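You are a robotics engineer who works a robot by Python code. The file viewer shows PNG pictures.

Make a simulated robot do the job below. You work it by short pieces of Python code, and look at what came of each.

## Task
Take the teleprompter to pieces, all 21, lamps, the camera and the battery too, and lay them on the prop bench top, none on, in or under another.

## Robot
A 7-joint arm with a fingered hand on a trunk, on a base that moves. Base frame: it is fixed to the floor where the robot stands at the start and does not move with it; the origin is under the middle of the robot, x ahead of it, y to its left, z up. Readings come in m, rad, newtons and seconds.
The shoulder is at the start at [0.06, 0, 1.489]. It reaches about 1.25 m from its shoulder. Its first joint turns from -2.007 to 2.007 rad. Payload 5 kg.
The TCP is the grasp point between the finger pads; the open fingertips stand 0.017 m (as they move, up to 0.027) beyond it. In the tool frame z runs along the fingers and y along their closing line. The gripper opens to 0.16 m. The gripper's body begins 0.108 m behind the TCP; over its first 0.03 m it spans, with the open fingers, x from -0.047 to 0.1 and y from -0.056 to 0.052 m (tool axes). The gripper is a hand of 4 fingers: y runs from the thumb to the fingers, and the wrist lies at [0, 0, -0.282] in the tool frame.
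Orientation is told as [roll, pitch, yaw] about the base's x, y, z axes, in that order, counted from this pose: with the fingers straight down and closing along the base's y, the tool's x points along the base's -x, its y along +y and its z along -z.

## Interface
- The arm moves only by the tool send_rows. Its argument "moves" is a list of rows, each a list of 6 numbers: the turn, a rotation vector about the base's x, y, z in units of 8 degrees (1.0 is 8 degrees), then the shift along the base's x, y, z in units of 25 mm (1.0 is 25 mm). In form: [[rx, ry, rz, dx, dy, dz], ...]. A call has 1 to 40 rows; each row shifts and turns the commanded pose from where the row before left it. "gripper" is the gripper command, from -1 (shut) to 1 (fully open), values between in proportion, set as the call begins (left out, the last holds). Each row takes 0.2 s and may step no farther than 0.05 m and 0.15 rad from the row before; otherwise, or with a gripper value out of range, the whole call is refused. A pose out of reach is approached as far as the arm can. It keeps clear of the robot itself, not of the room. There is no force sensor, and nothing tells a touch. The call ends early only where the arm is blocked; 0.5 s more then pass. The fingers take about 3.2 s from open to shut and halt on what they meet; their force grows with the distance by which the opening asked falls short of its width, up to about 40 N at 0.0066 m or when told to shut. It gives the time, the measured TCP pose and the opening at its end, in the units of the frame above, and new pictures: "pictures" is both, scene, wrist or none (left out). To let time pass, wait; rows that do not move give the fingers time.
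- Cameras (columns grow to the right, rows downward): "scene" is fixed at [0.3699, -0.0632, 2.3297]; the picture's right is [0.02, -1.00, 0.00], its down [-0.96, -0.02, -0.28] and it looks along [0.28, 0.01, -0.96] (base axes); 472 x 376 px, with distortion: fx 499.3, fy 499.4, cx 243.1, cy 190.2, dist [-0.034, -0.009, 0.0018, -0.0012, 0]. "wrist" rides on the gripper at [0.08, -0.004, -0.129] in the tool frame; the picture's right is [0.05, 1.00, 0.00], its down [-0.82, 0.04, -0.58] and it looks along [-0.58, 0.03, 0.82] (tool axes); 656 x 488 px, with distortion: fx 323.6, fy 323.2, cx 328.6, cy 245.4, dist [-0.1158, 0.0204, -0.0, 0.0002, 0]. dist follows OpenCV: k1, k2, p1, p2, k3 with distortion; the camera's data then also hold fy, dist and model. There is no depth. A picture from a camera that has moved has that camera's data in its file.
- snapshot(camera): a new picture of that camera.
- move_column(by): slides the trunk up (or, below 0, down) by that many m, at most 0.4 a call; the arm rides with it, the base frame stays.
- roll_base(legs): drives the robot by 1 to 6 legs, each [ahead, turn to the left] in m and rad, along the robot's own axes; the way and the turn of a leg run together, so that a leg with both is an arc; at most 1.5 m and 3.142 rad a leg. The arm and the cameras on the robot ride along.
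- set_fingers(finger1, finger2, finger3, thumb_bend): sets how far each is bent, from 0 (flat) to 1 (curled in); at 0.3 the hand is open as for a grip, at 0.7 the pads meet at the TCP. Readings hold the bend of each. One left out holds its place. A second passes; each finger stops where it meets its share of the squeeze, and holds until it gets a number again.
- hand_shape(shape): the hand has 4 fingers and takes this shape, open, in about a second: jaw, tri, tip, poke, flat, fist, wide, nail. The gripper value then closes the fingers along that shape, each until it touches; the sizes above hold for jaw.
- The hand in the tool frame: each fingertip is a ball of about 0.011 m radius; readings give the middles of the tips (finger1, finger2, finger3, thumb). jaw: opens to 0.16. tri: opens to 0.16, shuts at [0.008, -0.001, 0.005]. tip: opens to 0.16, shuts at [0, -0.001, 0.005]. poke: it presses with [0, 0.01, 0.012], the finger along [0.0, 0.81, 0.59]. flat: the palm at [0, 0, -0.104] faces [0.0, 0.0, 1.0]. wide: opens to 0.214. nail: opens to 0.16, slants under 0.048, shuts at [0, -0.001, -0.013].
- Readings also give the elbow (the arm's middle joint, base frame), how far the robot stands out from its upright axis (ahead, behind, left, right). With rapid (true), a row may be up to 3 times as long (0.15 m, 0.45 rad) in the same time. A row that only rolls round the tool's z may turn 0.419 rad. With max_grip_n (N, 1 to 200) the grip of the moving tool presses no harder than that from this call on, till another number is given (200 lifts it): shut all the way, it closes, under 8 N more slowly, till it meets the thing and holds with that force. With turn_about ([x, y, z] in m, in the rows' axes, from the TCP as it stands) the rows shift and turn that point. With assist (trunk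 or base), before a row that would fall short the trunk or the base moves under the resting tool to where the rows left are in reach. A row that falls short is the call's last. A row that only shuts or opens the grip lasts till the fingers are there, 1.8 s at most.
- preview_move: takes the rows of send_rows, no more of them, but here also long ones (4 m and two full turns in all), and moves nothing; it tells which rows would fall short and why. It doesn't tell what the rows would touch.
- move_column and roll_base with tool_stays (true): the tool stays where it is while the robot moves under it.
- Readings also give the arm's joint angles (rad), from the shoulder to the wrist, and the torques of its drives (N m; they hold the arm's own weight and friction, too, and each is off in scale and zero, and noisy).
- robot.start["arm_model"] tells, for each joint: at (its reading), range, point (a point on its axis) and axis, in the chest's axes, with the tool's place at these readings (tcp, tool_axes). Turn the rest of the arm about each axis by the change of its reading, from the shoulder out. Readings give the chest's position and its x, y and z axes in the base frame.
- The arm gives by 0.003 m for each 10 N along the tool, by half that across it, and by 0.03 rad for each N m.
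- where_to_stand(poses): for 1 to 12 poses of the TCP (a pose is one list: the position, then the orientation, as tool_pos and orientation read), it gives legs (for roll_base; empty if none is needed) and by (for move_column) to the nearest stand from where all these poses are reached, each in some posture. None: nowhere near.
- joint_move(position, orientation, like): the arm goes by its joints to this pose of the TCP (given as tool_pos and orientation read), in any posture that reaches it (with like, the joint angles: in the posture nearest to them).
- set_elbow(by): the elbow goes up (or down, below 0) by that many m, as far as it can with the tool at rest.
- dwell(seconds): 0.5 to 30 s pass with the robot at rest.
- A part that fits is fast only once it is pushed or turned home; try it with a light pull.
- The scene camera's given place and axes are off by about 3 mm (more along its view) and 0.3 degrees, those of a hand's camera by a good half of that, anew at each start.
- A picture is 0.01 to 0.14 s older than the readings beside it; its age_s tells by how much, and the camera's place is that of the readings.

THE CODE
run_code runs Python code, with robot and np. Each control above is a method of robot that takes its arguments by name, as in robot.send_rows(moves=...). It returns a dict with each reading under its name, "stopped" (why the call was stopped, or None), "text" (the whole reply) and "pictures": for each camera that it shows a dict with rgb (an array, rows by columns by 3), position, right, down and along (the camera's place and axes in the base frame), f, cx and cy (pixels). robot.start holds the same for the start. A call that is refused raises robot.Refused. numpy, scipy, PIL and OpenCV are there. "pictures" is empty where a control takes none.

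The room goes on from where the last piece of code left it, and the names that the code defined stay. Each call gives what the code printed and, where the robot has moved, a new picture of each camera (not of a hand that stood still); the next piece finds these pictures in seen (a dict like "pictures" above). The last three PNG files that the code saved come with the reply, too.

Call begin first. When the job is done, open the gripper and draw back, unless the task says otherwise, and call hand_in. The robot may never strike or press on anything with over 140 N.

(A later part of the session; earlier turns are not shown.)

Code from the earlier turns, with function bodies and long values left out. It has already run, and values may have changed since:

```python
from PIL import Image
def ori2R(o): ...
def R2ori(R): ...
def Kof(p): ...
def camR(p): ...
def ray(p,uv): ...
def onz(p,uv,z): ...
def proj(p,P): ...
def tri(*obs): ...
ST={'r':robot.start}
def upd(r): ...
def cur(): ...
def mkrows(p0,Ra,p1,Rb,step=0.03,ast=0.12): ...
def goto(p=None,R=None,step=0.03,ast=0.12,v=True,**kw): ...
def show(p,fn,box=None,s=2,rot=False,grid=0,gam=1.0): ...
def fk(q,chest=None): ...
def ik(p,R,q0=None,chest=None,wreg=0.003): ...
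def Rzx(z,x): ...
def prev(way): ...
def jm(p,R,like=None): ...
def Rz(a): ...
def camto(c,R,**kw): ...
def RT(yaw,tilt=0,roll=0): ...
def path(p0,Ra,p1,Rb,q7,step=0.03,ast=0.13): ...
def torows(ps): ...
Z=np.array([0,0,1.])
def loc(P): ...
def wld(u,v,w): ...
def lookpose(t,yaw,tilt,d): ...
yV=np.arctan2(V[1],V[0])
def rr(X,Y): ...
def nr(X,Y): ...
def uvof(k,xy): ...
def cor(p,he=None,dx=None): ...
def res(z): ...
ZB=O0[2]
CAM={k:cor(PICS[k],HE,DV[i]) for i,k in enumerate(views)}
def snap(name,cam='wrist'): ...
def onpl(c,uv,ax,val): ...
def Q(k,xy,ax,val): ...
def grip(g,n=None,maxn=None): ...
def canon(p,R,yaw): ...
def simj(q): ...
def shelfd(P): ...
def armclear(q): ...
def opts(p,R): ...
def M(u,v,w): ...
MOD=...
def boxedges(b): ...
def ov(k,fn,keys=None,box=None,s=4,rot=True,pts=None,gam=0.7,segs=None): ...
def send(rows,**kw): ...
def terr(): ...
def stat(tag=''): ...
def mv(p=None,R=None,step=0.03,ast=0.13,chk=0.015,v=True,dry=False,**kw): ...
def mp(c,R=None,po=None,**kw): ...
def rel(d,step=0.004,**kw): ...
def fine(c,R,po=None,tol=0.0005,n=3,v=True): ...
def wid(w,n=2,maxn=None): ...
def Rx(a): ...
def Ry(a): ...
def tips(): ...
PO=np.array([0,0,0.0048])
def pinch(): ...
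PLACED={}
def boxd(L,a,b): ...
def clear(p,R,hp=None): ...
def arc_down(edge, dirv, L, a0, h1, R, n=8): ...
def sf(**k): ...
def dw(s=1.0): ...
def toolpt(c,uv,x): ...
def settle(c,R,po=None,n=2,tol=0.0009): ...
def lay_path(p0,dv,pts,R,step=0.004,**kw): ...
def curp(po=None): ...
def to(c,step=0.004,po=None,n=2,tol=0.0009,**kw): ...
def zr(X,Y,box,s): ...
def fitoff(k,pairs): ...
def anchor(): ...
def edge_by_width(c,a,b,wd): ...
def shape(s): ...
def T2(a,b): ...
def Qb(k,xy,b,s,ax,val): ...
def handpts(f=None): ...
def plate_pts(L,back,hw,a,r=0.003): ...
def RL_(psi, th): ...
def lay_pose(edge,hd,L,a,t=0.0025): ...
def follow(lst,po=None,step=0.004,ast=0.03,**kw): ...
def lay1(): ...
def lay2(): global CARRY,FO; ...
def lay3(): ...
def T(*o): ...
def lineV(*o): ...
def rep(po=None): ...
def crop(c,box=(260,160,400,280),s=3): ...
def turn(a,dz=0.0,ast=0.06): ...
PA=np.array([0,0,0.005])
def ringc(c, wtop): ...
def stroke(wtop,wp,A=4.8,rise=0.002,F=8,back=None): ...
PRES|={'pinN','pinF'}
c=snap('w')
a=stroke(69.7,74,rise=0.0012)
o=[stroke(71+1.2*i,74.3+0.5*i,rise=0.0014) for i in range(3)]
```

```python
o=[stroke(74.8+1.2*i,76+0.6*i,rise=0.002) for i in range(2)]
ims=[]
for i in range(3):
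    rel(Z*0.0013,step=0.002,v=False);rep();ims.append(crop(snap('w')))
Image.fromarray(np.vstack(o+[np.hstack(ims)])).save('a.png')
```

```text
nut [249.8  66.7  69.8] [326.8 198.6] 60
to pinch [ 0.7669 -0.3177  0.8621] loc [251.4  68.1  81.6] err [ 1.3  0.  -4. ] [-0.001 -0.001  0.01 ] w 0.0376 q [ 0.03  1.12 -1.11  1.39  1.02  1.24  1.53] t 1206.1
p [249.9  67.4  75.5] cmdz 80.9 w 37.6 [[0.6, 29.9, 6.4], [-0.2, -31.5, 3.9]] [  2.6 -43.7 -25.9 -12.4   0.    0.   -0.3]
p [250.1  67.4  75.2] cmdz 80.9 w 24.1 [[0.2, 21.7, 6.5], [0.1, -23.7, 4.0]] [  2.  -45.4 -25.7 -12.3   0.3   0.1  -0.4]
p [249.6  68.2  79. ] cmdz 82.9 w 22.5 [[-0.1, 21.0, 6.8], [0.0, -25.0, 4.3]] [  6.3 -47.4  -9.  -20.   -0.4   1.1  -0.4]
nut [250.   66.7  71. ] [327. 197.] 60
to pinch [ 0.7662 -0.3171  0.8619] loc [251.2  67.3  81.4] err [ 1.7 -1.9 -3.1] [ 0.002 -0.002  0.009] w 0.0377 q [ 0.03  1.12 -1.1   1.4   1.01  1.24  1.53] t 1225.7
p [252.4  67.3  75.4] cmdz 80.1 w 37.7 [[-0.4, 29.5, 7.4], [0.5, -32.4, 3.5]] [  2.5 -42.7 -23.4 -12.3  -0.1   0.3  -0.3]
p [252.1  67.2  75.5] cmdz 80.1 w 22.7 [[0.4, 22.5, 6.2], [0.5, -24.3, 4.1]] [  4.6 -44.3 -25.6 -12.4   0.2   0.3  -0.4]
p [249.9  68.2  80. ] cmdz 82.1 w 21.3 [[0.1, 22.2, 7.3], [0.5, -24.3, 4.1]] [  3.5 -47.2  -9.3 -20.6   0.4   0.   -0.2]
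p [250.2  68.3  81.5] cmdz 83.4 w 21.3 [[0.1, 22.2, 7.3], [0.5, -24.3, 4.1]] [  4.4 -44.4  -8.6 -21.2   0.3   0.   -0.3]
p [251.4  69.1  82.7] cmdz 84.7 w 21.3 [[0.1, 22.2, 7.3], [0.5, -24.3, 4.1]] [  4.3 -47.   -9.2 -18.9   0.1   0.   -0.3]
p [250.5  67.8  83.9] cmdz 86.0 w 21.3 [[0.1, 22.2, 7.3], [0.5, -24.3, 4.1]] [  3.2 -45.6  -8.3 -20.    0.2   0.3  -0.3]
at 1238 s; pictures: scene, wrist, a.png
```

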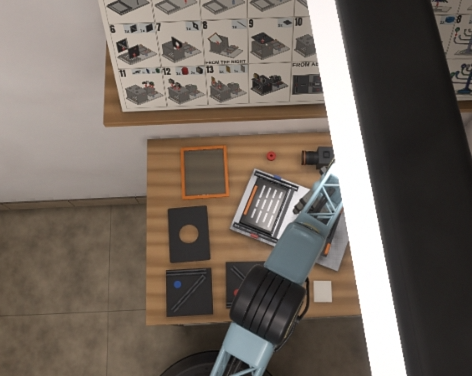

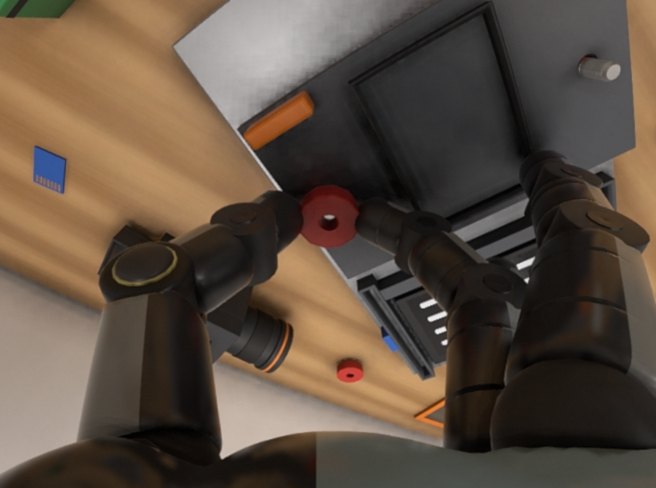

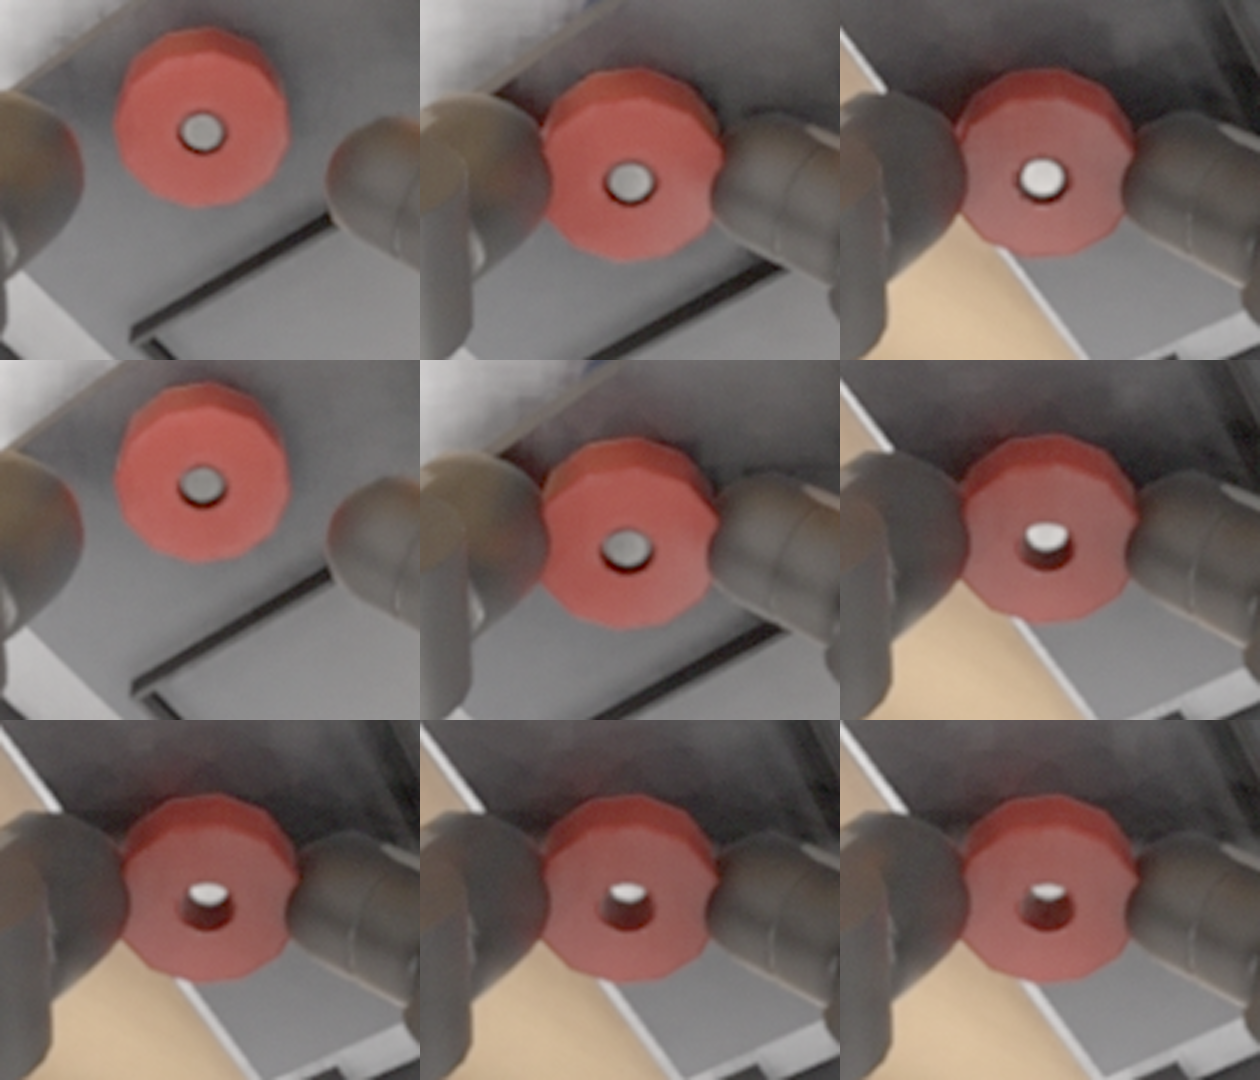

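```python
ims=[]
for i in range(3):
    rel(Z*0.004,step=0.002,v=False);rep();ims.append(crop(snap('w')))
Image.fromarray(np.hstack(ims)).save('a.png')
rel(Z*0.03,step=0.01);anchor()
PLACED['nutN']
for T2,yaw,roll in(((0.84,-0.44),-2.4,0),((0.84,-0.44),-2.4,0.1),((0.635,-0.035),0.0,0.1),((0.635,-0.035),1.2,0.1),((0.575,-0.215),-0.2,0.1),((0.94,-0.07),0,0.06),((0.945,-0.53),-3.1,0),((0.56,-0.425),0.3,0.1)):
    R=RT(yaw,0)@Rx(-roll);c_=np.r_[T2,ZB+0.017];f=(R@np.array([0,0.1,0.002]))[2]
    print(T2,yaw,roll,'idle dz %.3f'%f,{k:round(float(v),3) for k,v in clear(c_-R@PO,R).items()})
```

```text
p [251.1  68.6  87.5] cmdz 90.0 w 21.3 [[0.1, 22.2, 7.3], [0.5, -24.3, 4.1]] [  5.  -45.   -8.5 -19.9  -0.2   0.3  -0.1]
p [251.6  68.8  91.7] cmdz 94.0 w 22.1 [[0.1, 22.2, 7.3], [0.5, -24.3, 4.1]] [  4.  -43.9  -9.7 -17.9   0.    0.3  -0.4]
p [251.4  68.1  96.8] cmdz 98.0 w 22.1 [[0.1, 22.2, 7.3], [0.5, -24.3, 4.1]] [  2.5 -43.8  -6.5 -20.    0.1   0.4  -0.3]
 pinch [ 0.7648 -0.3165  0.9064] loc [251.1  65.8 125.9] err [ 1.5 -2.8 -1.2] [-0.003 -0.004  0.007] w 0.0221 q [ 0.52  0.77 -0.15  1.37  0.12  1.01 -2.74] t 1241.7
(0.84, -0.44) -2.4 0 idle dz -0.002 {'tp': 0.024, 'placed': 0.005, 'shelf': 0.242, 'wall': 0.101, 'rwall': 0.249, 'bench': 0.004}
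(0.84, -0.44) -2.4 0.1 idle dz 0.008 {'tp': 0.019, 'placed': 0.013, 'shelf': 0.243, 'wall': 0.102, 'rwall': 0.251, 'bench': 0.002}
(0.635, -0.035) 0.0 0.1 idle dz 0.008 {'tp': 0.026, 'placed': 0.009, 'shelf': 0.27, 'wall': 0.317, 'rwall': 0.629, 'bench': 0.002}
(0.635, -0.035) 1.2 0.1 idle dz 0.008 {'tp': 0.005, 'placed': 0.003, 'shelf': 0.26, 'wall': 0.289, 'rwall': 0.611, 'bench': 0.002}
(0.575, -0.215) -0.2 0.1 idle dz 0.008 {'tp': 0.019, 'placed': 0.003, 'shelf': 0.3, 'wall': 0.383, 'rwall': 0.45, 'bench': 0.002}
(0.94, -0.07) 0 0.06 idle dz 0.004 {'tp': 0.034, 'placed': 0.006, 'shelf': 0.242, 'wall': 0.013, 'rwall': 0.606, 'bench': 0.003}
(0.945, -0.53) -3.1 0 idle dz -0.002 {'tp': 0.172, 'placed': 0.016, 'shelf': 0.242, 'wall': -0.013, 'rwall': 0.154, 'bench': 0.004}
(0.56, -0.425) 0.3 0.1 idle dz 0.008 {'tp': 0.009, 'placed': 0.012, 'shelf': 0.301, 'wall': 0.407, 'rwall': 0.241, 'bench': 0.002}
at 1242 s; pictures: scene, wrist, a.png
```

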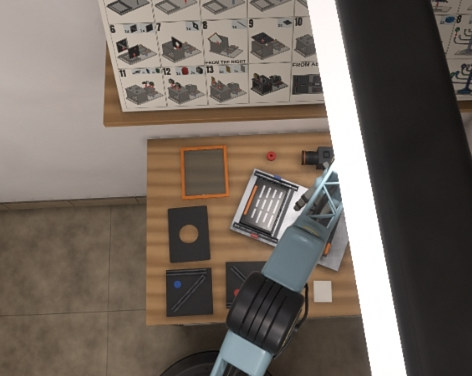

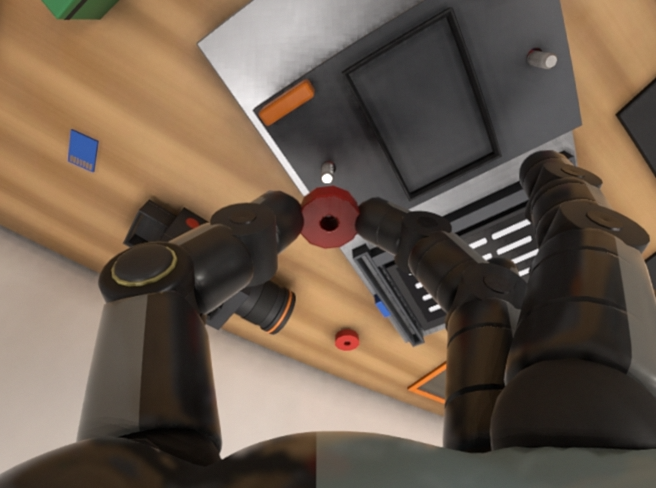

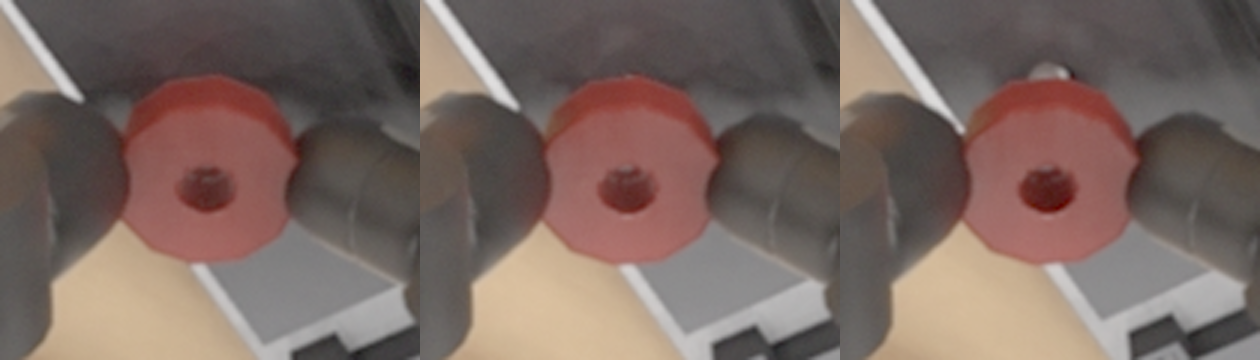

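```python
T2=np.array([0.636,-0.03,ZB+0.017]);R=RT(0,0)@Rx(-0.08)
mp((0.70,-0.15,0.91),RT(0,0),step=0.02,ast=0.1)
mp(T2+Z*0.06,R,step=0.02)
to(T2+Z*0.012,step=0.012);snap('w');show(CAM['w'],'a.png',s=1,gam=0.7)
to(T2+Z*0.001,step=0.003,n=1);rep()
```

```text
pinch [ 0.7018 -0.1485  0.9074] loc [116.2 -52.6 126.9] err [-1.8  1.6 -1.7] [-0.006  0.004  0.009] w 0.0221 q [ 0.21  0.58 -0.3   1.76  0.22  0.84 -2.05] t 1244.1
 pinch [ 0.6384 -0.0279  0.8541] loc [  25.8 -154.5   73.6] err [-2.5  1.9 -2.5] [-0.002  0.     0.009] w 0.0221 q [ 0.12  0.52 -0.22  2.01  0.31  0.66 -2.  ] t 1246.8
to pinch [ 0.6364 -0.0304  0.8095] loc [  28.8 -155.5   29. ] err [-1.3  1.8 -1.7] [-0.002  0.     0.007] w 0.0221 q [ 0.14  0.59 -0.2   2.03  0.35  0.58 -2.04] t 1249.4
to pinch [ 0.6375 -0.0299  0.797 ] loc [  28.  -154.7   16.5] err [-0.7  2.2 -2. ] [-0.002  0.     0.007] w 0.0221 q [ 0.15  0.61 -0.19  2.03  0.36  0.56 -2.05] t 1251.3
p [  28.3 -154.2   17.4] cmdz 19.4 w 22.1 [[0.1, 22.2, 7.3], [0.5, -24.3, 4.1]] [  3.  -33.5  -7.  -13.2   0.1   0.5  -0.4]
at 1251 s; pictures: scene, wrist, a.png
```

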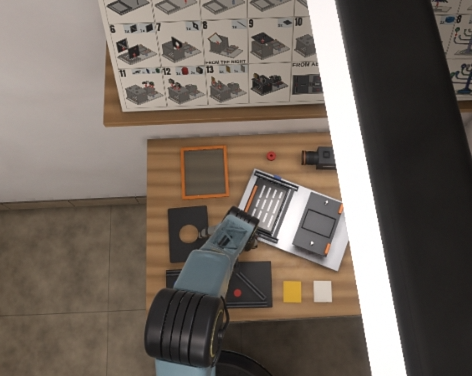

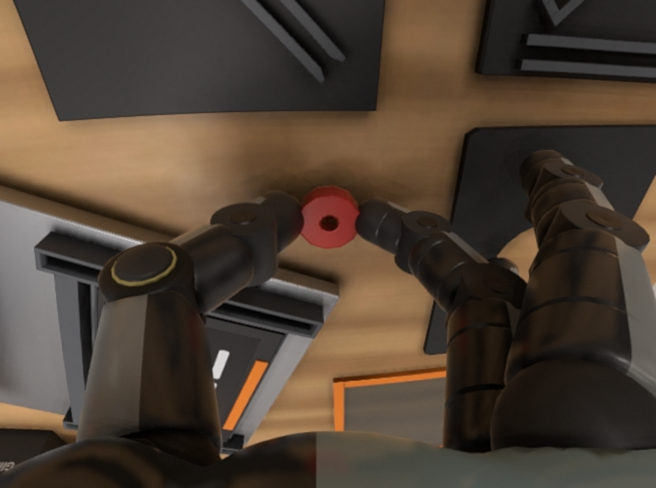

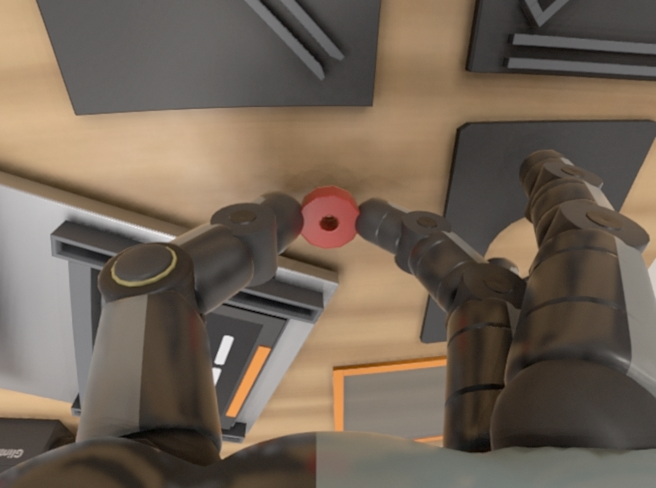

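```python
rel(-Z*0.001,v=False);wid(0.038,6);rel(Z*0.02,step=0.006);snap('w');show(CAM['w'],'a.png',s=1,gam=0.7)
rel(Z*0.09,step=0.02);anchor();PLACED['nutF']=(0.621,0.653,-0.046,-0.014,0.01)
shape('jaw')
mp((0.58,-0.3,0.96),RT(-0.9,0),step=0.025)
mp((0.62,-0.58,0.94),RT(-1.5,0),step=0.025)
c=snap('G');show(c,'b.png',s=1.8,gam=0.7,grid=40)
```

```text
pinch [ 0.636  -0.0285  0.8172] loc [  27.2 -156.5   36.7] err [-1.3  0.5 -1.5] [-0.002  0.     0.009] w 0.037 q [ 0.14  0.58 -0.2   2.02  0.34  0.59 -2.03] t 1255.5
 pinch [ 0.6354 -0.028   0.9056] loc [  27.  -157.2  125.1] err [-1.6 -0.2 -3.1] [-0.002  0.     0.009] w 0.0371 q [ 0.09  0.44 -0.26  2.    0.27  0.75 -1.96] t 1257.0
 pinch [ 0.583  -0.3012  0.9624] loc [ 301.  -109.7  181.9] err [0.3 2.7 2.4] [0.    0.002 0.011] w 0.1591 q [ 0.28  0.47 -0.57  1.86  0.32  0.9  -1.54] t 1260.8
 pinch [ 0.6214 -0.5805  0.9419] loc [548.7  24.9 161.4] err [-0.2  0.9  2. ] [-0.     0.001  0.008] w 0.1591 q [ 0.53  1.02 -0.94  1.18  0.79  1.31 -1.34] t 1264.7
at 1265 s; pictures: scene, wrist, a.png, b.png
```

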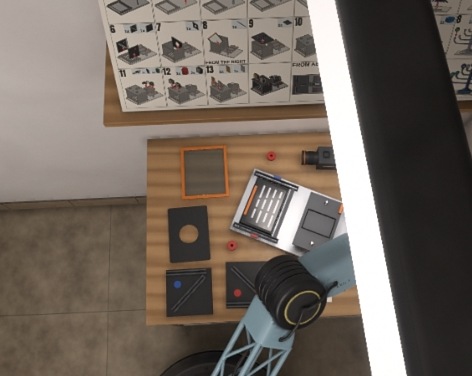

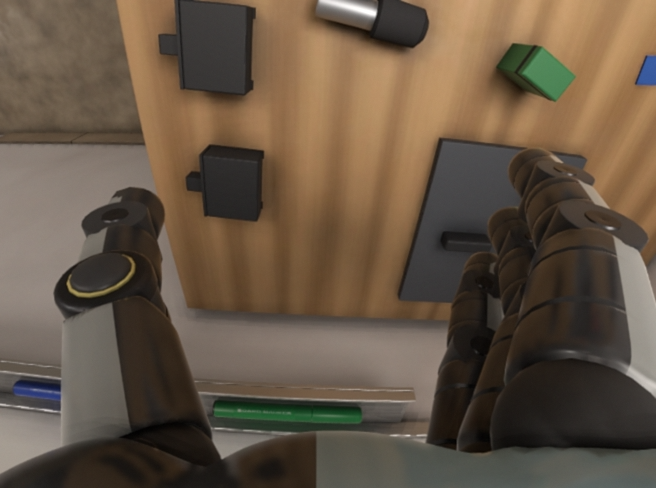

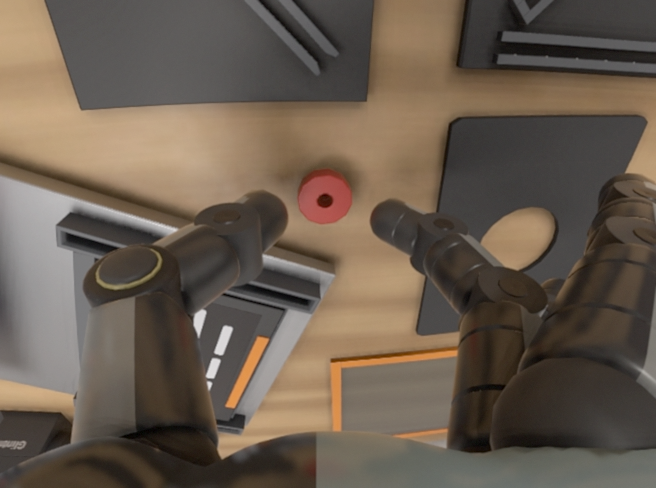

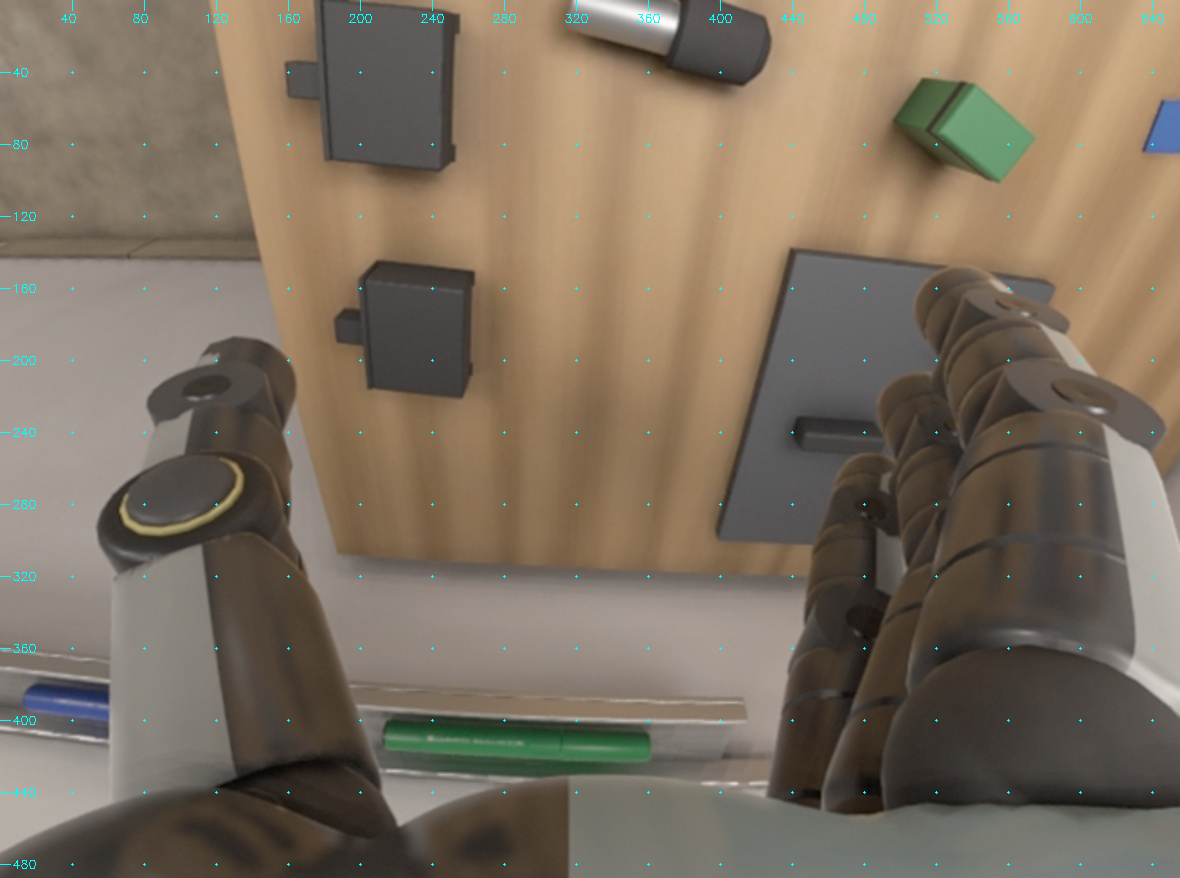

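```python
for nm,uv,h in(('lampN tr',(263,151),0.0),('lampN tr top',(263,158),0.028),('lampN br top',(257,220),0.028),('lampF',(255,8),0.028),('lampF',(252,88),0.0),('lampF top',(245,94),0.028),('mic',(412,47),0.015),('mic',(317,16),0.012),('roof',(440,139),0.008),('roof',(399,298),0.008),('roof',(585,157),0.008),('bench',(187,307),0),('bench',(440,319),0)):
    print(nm,np.round(onz(c,uv,ZB+h),3))
for y in(-0.62,-0.65):
    R=RT(-1.53,0);opts(np.array([0.648,y,ZB+0.015])-R@PO,R)
```

```text
lampN tr [ 0.564 -0.61   0.78 ]
lampN tr top [ 0.568 -0.606  0.808]
lampN br top [ 0.564 -0.669  0.808]
lampF [ 0.559 -0.495  0.808]
lampF [ 0.553 -0.554  0.78 ]
lampF top [ 0.553 -0.554  0.808]
mic [ 0.677 -0.505  0.796]
mic [ 0.602 -0.495  0.792]
roof [ 0.722 -0.574  0.788]
roof [ 0.735 -0.773  0.788]
roof [ 0.873 -0.566  0.788]
bench [ 0.464 -0.835  0.78 ]
bench [ 0.806 -0.813  0.78 ]
  q [ 0.85  1.1  -0.31  1.01  0.32  1.07 -1.04] e 0.0002 shelf 0.253 elb [ 0.4072 -0.2695  1.2653]
  q [ 1.36  1.24  0.87  1.01  2.26 -1.22  2.65] e 0.0003 shelf 0.266 elb [ 0.2628 -0.3982  1.2128]
  q [ 0.9   1.15 -0.28  0.88  0.28  1.13 -1.03] e 0.0002 shelf 0.259 elb [ 0.3993 -0.2923  1.2392]
  q [ 1.35  1.3   0.93  0.89  2.21 -1.29  2.6 ] e 0.0004 shelf 0.266 elb [ 0.2699 -0.4028  1.185 ]
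at 1265 s; pictures: none, as the robot has not moved
```

```python
PLACED['lampN']=(0.49,0.568,-0.671,-0.606,0.028);PLACED['lampF']=(0.478,0.559,-0.556,-0.492,0.028);PLACED['mic']=(0.6,0.69,-0.508,-0.45,0.03);PLACED['roof']=(0.722,0.885,-0.775,-0.565,0.01);PLACED['roofh']=(0.755,0.87,-0.75,-0.59,0.031)
mp(M(250,-25,150),RT(yV,0),step=0.025)
wid(0.122,6)
to(M(250,-25,100),step=0.012)
c=snap('p1');MOD['pl']=(196,304,-88,88,53.7,59.7)
ov('p1','a.png',['pl','tabN','tabF','base'],box=(60,0,600,400),s=2.2,rot=False,gam=0.6)
```

```text
pinch [ 0.6799 -0.2841  0.9326] loc [250.7 -25.1 152.1] err [ 1.2 -0.5  2.2] [-0.001 -0.003  0.009] w 0.1591 q [ 0.1   0.71 -0.78  1.66  0.56  1.01 -2.13] t 1267.7
to pinch [ 0.6798 -0.2842  0.88  ] loc [250.9 -25.2  99.5] err [1.1 0.2 1.7] [-0.001 -0.001  0.008] w 0.1222 q [ 0.12  0.77 -0.73  1.69  0.61  0.94 -2.16] t 1271.9
at 1272 s; pictures: scene, wrist, a.png
```

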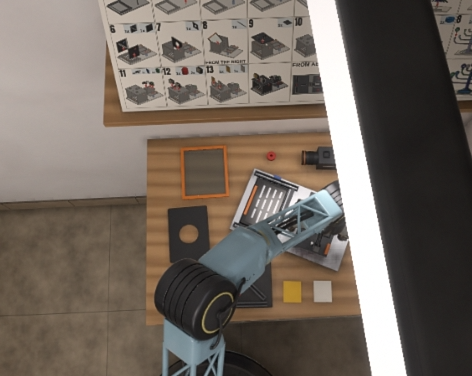

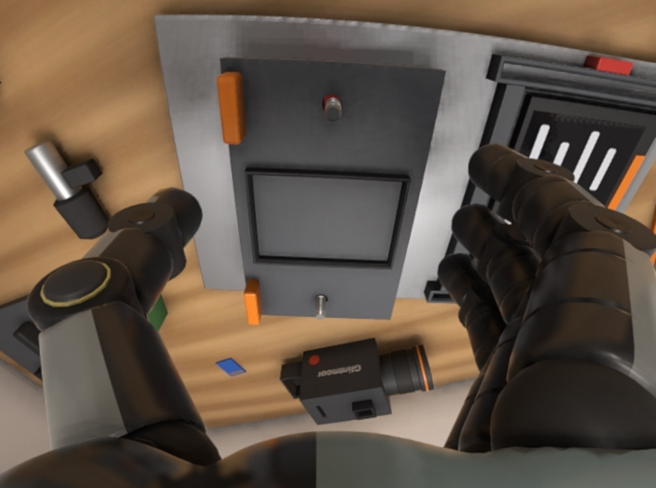

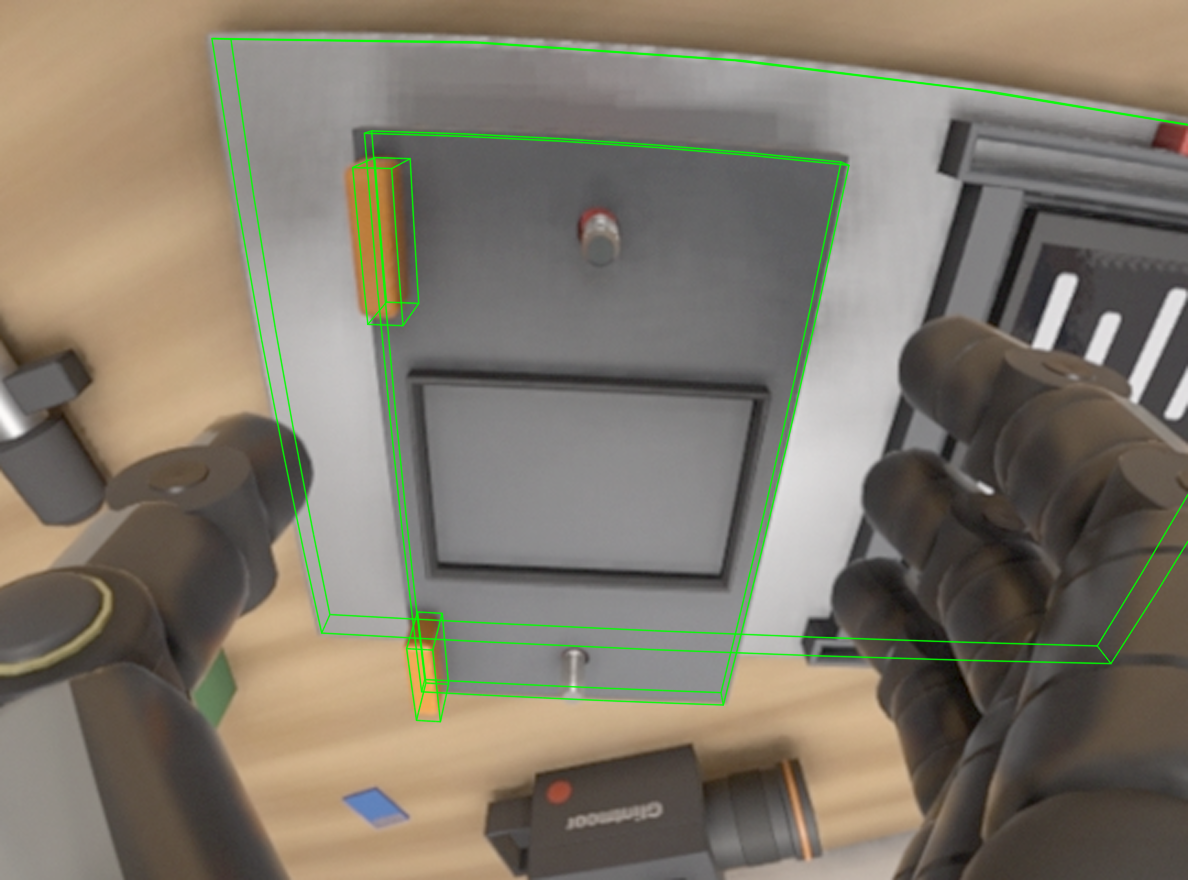

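```python
PRES-={'plate','tabN','tabF'}
to(M(251,-25,59.5),step=0.006);print(tips())
grip(-1,8,20);rep();print(tips())
snap('w');show(CAM['w'],'a.png',s=1.2,gam=0.6)
rel(Z*0.005,step=0.002,v=False);rep()
```

```text
to pinch [ 0.681  -0.2844  0.84  ] loc [250.6 -24.   59.5] err [1.4 0.4 1.7] [-0.003 -0.001  0.008] w 0.1222 q [ 0.15  0.81 -0.7   1.7   0.64  0.88 -2.18] t 1274.6
[[179.4 -54.9  57.8]
 [179.8 -24.3  57.5]
 [178.    5.5  58. ]
 [324.3 -23.8  61.4]]
p [250.1 -23.9  60.2] cmdz 58.4 w 102.3 [[0.0, 60.4, 7.0], [0.5, -66.2, 3.4]] [  5.4 -36.5 -20.9 -15.4  -0.3  -0.1  -0.6]
[[189.6 -55.   58.8]
 [189.7 -24.4  57.9]
 [188.6   6.3  59.4]
 [316.3 -23.8  61.7]]
p [249.8 -25.   63.7] cmdz 63.4 w 102.2 [[0.0, 60.4, 7.0], [0.5, -66.2, 3.4]] [  6.9 -38.9 -20.9 -15.   -0.9  -0.2  -0.4]
at 1278 s; pictures: scene, wrist, a.png
```

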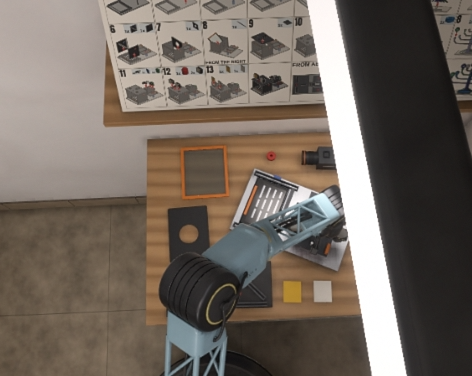

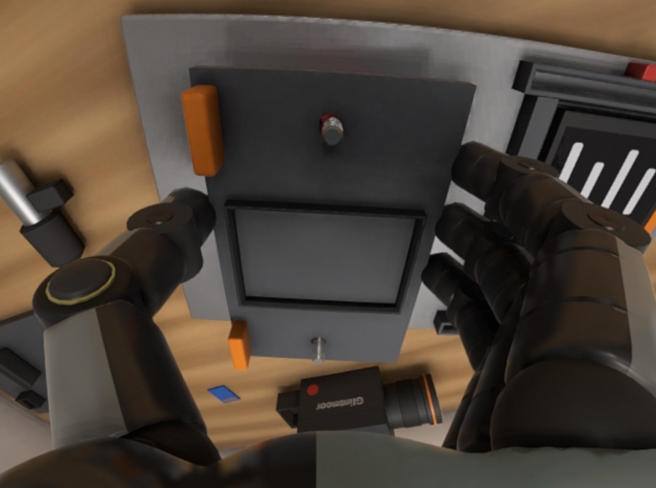

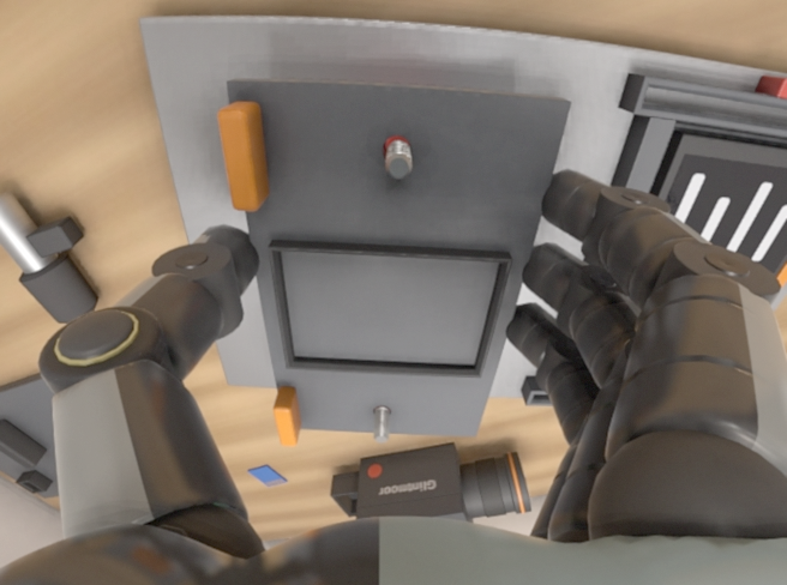

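```python
for i in range(6):
    rel(Z*0.004,step=0.002,v=False);rep()
    t=ST['r']['joint torques']
    if t[1]<-46 or abs(t[0]-3)>9: print('load');break
```

```text
p [249.7 -24.4  67.8] cmdz 67.4 w 101.8 [[0.0, 60.4, 7.0], [0.2, -66.2, 4.2]] [  4.1 -39.5 -19.4 -13.8  -0.3   1.1  -0.4]
p [248.8 -24.6  72.6] cmdz 71.4 w 101.8 [[0.0, 60.4, 7.0], [0.2, -66.2, 4.2]] [  2.5 -41.7 -16.8 -15.6   0.2   0.3  -0.4]
p [249.9 -25.3  75.6] cmdz 75.4 w 101.8 [[0.0, 60.4, 7.0], [0.2, -66.2, 4.2]] [  3.5 -38.2 -17.9 -15.3  -0.1   0.8  -0.1]
p [251.8 -24.1  80.2] cmdz 79.4 w 101.8 [[0.0, 60.4, 7.0], [0.2, -66.2, 4.2]] [  3.6 -38.9 -18.6 -17.5   0.1   0.5  -0.4]
p [249.1 -24.5  82.7] cmdz 83.4 w 101.7 [[0.0, 60.4, 7.0], [0.2, -66.2, 4.2]] [  1.4 -38.8 -18.2 -17.1   0.1   0.2  -0.3]
p [249.6 -25.   87.2] cmdz 87.4 w 101.7 [[0.0, 60.4, 7.0], [0.2, -66.2, 4.2]] [  4.6 -37.4 -15.9 -18.    0.1   0.5  -0.5]
at 1283 s; pictures: scene, wrist
```

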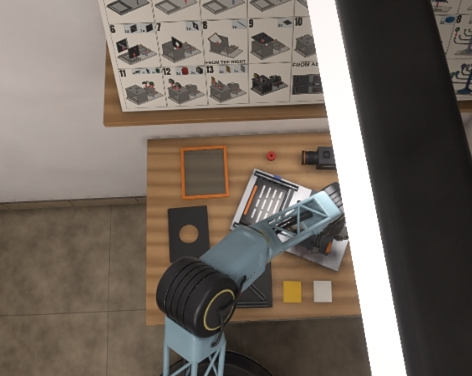

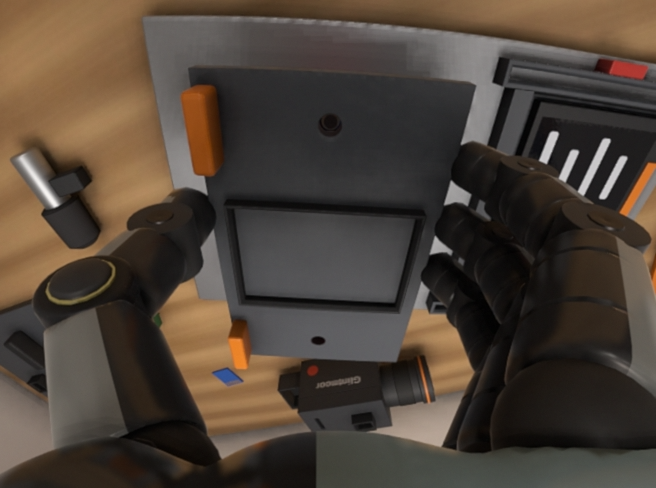

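```python
rel(Z*0.03,step=0.008);anchor()
CARRY=[np.r_[x,y,0.0078,0.003] for x in(0.063,0,-0.06,-0.113) for y in(-0.055,0,0.055)]
T3=np.array([0.640,-0.585,ZB+0.016]);R3=RT(-1.52,0)
mp((0.66,-0.43,0.91),RT(-1.0,0),step=0.012,ast=0.07)
mp(T3+Z*0.07,R3,step=0.012,ast=0.07)
print(clear(T3-R3@PO,R3))
to(T3+Z*0.032,step=0.008)
c=snap('w');p,R=cur();cs=[p+R@np.array([x,y,0.01]) for x,y in((0.063,-0.055),(0.063,0.055),(-0.113,0.055),(-0.113,-0.055))]
lo=[np.r_[q[:2],ZB] for q in cs];print(np.round(cs,3))
ov('w','a.png',[],box=(0,0,656,400),s=1.8,rot=False,segs=[(lo[i],lo[(i+1)%4]) for i in range(4)]+[(cs[i],cs[(i+1)%4]) for i in range(4)])
```

```text
pinch [ 0.6807 -0.2844  0.898 ] loc [250.8 -24.3 117.5] err [0.2 0.2 0.9] [-0.002 -0.004  0.008] w 0.1017 q [ 0.11  0.75 -0.74  1.68  0.59  0.96 -2.15] t 1284.5
 pinch [ 0.6585 -0.4322  0.9084] loc [396.8   7.2 127.9] err [ 1.6 -0.  -1.1] [-0.003  0.005  0.013] w 0.1017 q [ 0.3   0.89 -0.87  1.47  0.72  1.12 -1.73] t 1287.6
 pinch [ 0.6385 -0.5867  0.8655] loc [548.5  43.1  85. ] err [ 1.6  0.2 -0.5] [-0.003  0.003  0.012] w 0.1016 q [ 0.53  1.13 -0.96  1.14  0.89  1.28 -1.34] t 1291.3
{'tp': np.float64(0.1056074753460925), 'placed': np.float64(0.004387355199245812), 'shelf': np.float64(0.2673434225849971), 'wall': np.float64(0.3212382608782307), 'rwall': np.float64(0.08635315705941238), 'bench': np.float64(0.003300000000000034)}
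to pinch [ 0.6389 -0.5842  0.8282] loc [546.   42.6  47.7] err [-0.2  0.9 -0.4] [0.001 0.003 0.013] w 0.1016 q [ 0.53  1.17 -0.95  1.16  0.92  1.23 -1.36] t 1293.9
[[ 0.581 -0.525  0.824]
 [ 0.691 -0.518  0.824]
 [ 0.702 -0.693  0.823]
 [ 0.592 -0.7    0.823]]
at 1294 s; pictures: scene, wrist, a.png
```

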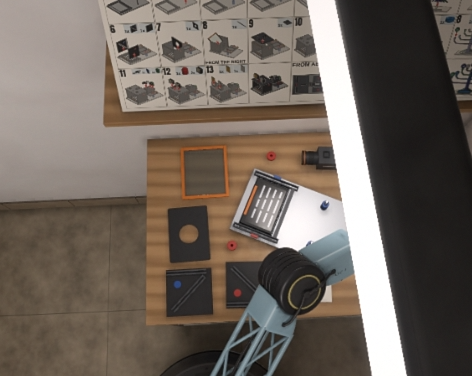

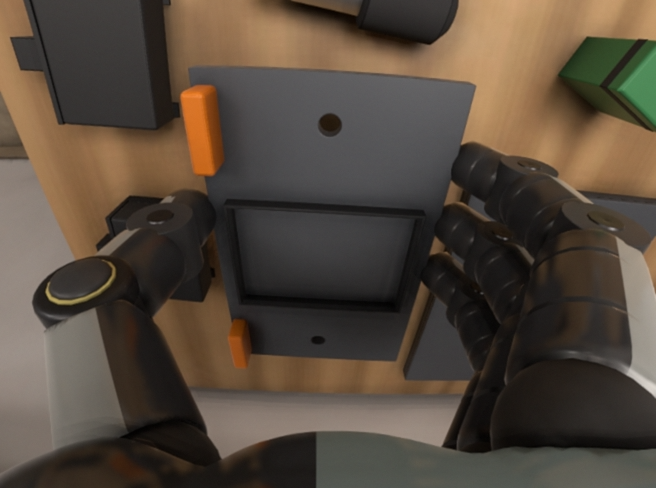

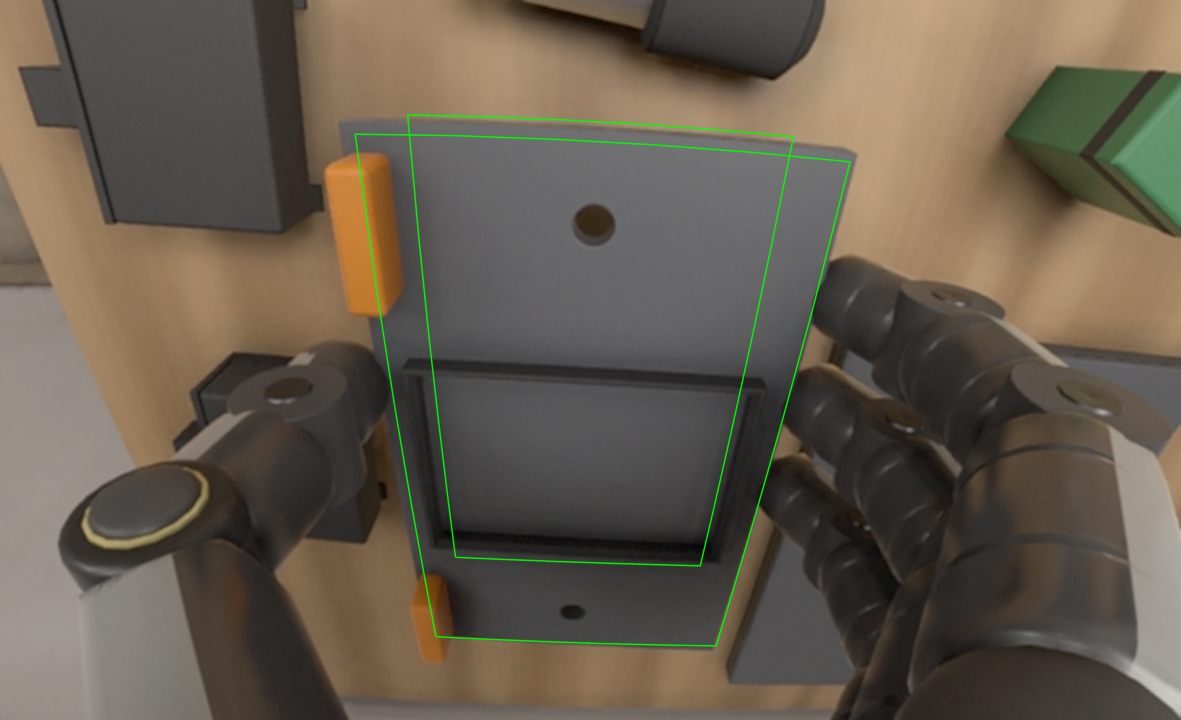

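```python
to(T3+Z*0.006,step=0.004,n=1);rep()
for i in range(4):
    rel(-Z*0.002,v=False);rep()
    if loc(curp())[2]<0.0148: break
snap('w');show(CAM['w'],'a.png',s=1.2,gam=0.6)
```

```text
to pinch [ 0.6405 -0.5866  0.8022] loc [547.6  44.9  21.7] err [ 1.2  2.6 -0.2] [-0.001  0.002  0.013] w 0.1016 q [ 0.53  1.21 -0.94  1.16  0.95  1.21 -1.37] t 1296.2
p [547.1  45.9  22.2] cmdz 22.4 w 101.6 [[-0.4, 61.2, 6.4], [0.2, -66.2, 4.2]] [  4.2 -49.9 -23.6 -14.7   0.2   0.6  -0.5]
p [545.7  44.5  21. ] cmdz 20.4 w 101.6 [[-0.4, 61.2, 6.4], [0.2, -66.2, 4.2]] [  3.5 -52.  -22.8 -14.6   0.2   0.1  -0.3]
p [545.   43.3  18.1] cmdz 18.4 w 101.6 [[-0.4, 61.2, 6.4], [0.2, -66.2, 4.2]] [  5.1 -49.8 -21.8 -14.    0.2   0.2  -0.4]
p [547.9  43.7  16.1] cmdz 16.4 w 101.6 [[-0.4, 61.2, 6.4], [0.2, -66.2, 4.2]] [  4.3 -51.5 -22.4 -13.1   0.2   0.3  -0.2]
p [546.6  44.2  15.6] cmdz 14.4 w 101.6 [[-0.4, 61.2, 6.4], [0.2, -66.2, 4.2]] [  5.3 -48.5 -22.1 -14.3   0.4   0.4  -0.3]
at 1298 s; pictures: scene, wrist, a.png
```

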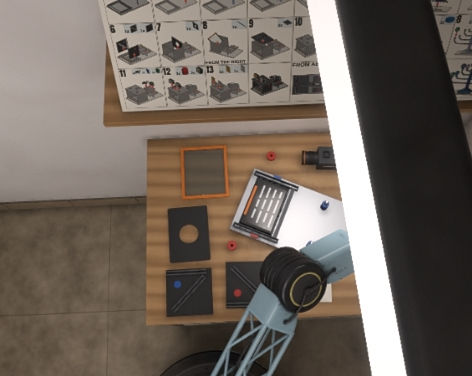

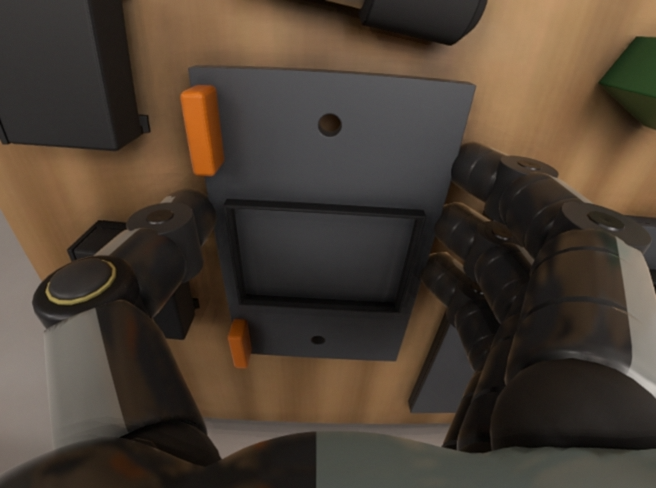

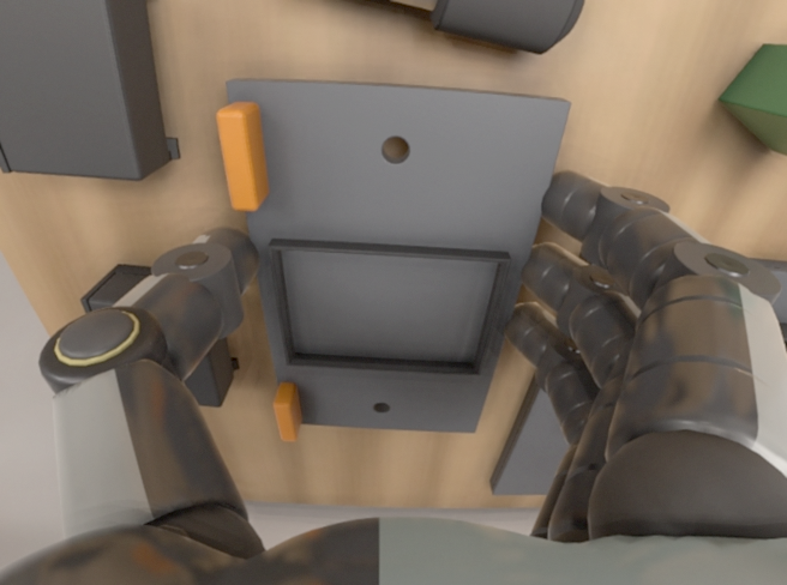

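```python
wid(0.110,5);rep();CARRY=[]
snap('w');show(CAM['w'],'a.png',s=1.2,gam=0.6)
rel(Z*0.03,step=0.005);rel(Z*0.08,step=0.02);anchor()
PLACED['plate']=(0.58,0.704,-0.703,-0.516,0.024)
```

```text
p [545.2  45.   15.5] cmdz 14.4 w 110.1 [[0.4, 65.3, 5.9], [-0.2, -67.7, 4.0]] [  3.  -48.8 -20.2 -13.    0.3   0.2  -0.4]
 pinch [ 0.6403 -0.586   0.824 ] loc [547.2  44.5  43.5] err [ 1.4  1.1 -0.7] [-0.001  0.001  0.015] w 0.1101 q [ 0.53  1.18 -0.94  1.16  0.92  1.22 -1.36] t 1301.8
 pinch [ 0.6402 -0.5853  0.9066] loc [546.6  44.2 126.1] err [0.8 0.8 1.9] [-0.001  0.001  0.015] w 0.1101 q [ 0.52  1.1  -0.99  1.12  0.88  1.33 -1.33] t 1303.1
at 1303 s; pictures: scene, wrist, a.png
```

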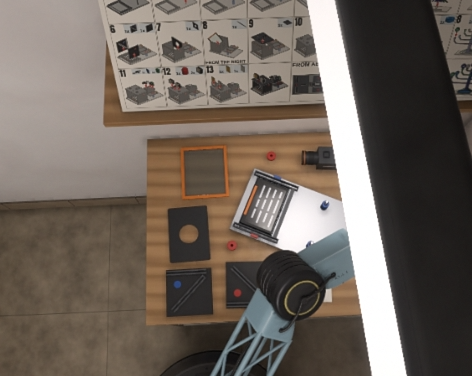

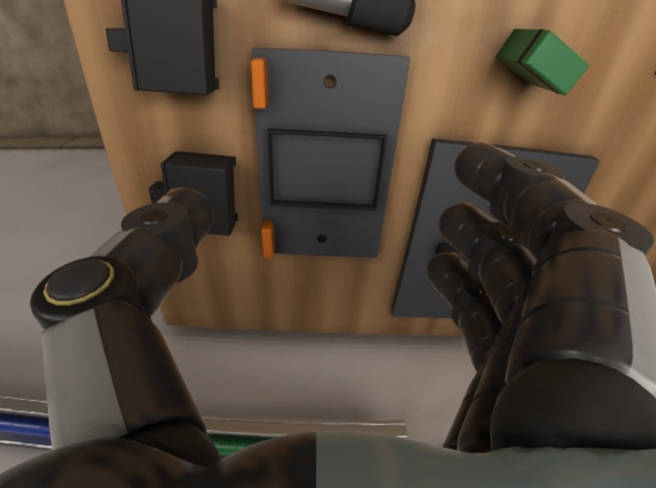

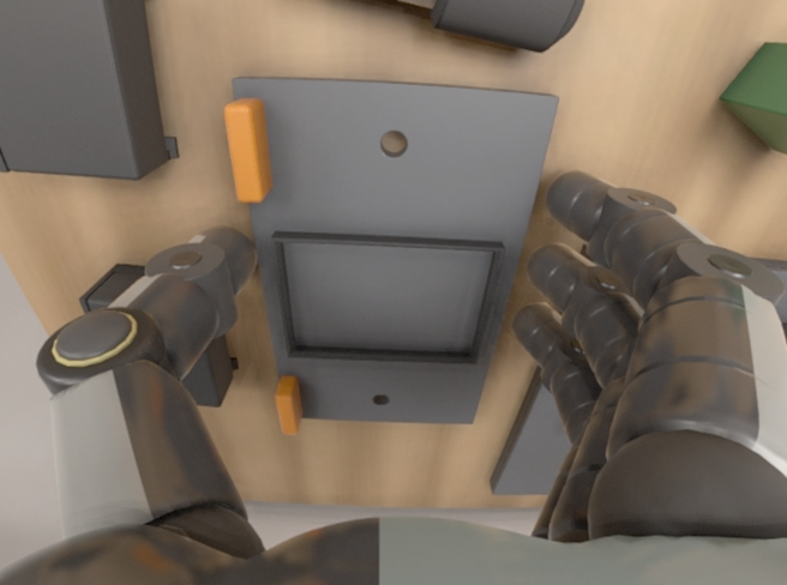

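```python
mp((0.64,-0.33,0.92),RT(-0.6,0),step=0.025)
shape('tip');wid(0.036,10)
to(M(250,-68.3,100),step=0.015)
c=snap('sp1');show(c,'a.png',box=(240,100,440,380),s=3.5,gam=0.6,grid=20)
```

```text
pinch [ 0.6421 -0.3285  0.9202] loc [305.6 -44.8 139.7] err [-2.   1.5  0.3] [-0.002  0.001  0.014] w 0.1101 q [ 0.09  0.77 -0.92  1.7   0.7   1.03 -2.08] t 1305.8
to pinch [ 0.6393 -0.2678  0.8802] loc [249.9 -68.9  99.7] err [-0.3 -0.5 -1.6] [0.001 0.003 0.013] w 0.0365 q [ 0.    0.76 -0.88  1.82  0.73  0.93 -2.05] t 1313.9
at 1314 s; pictures: scene, wrist, a.png
```

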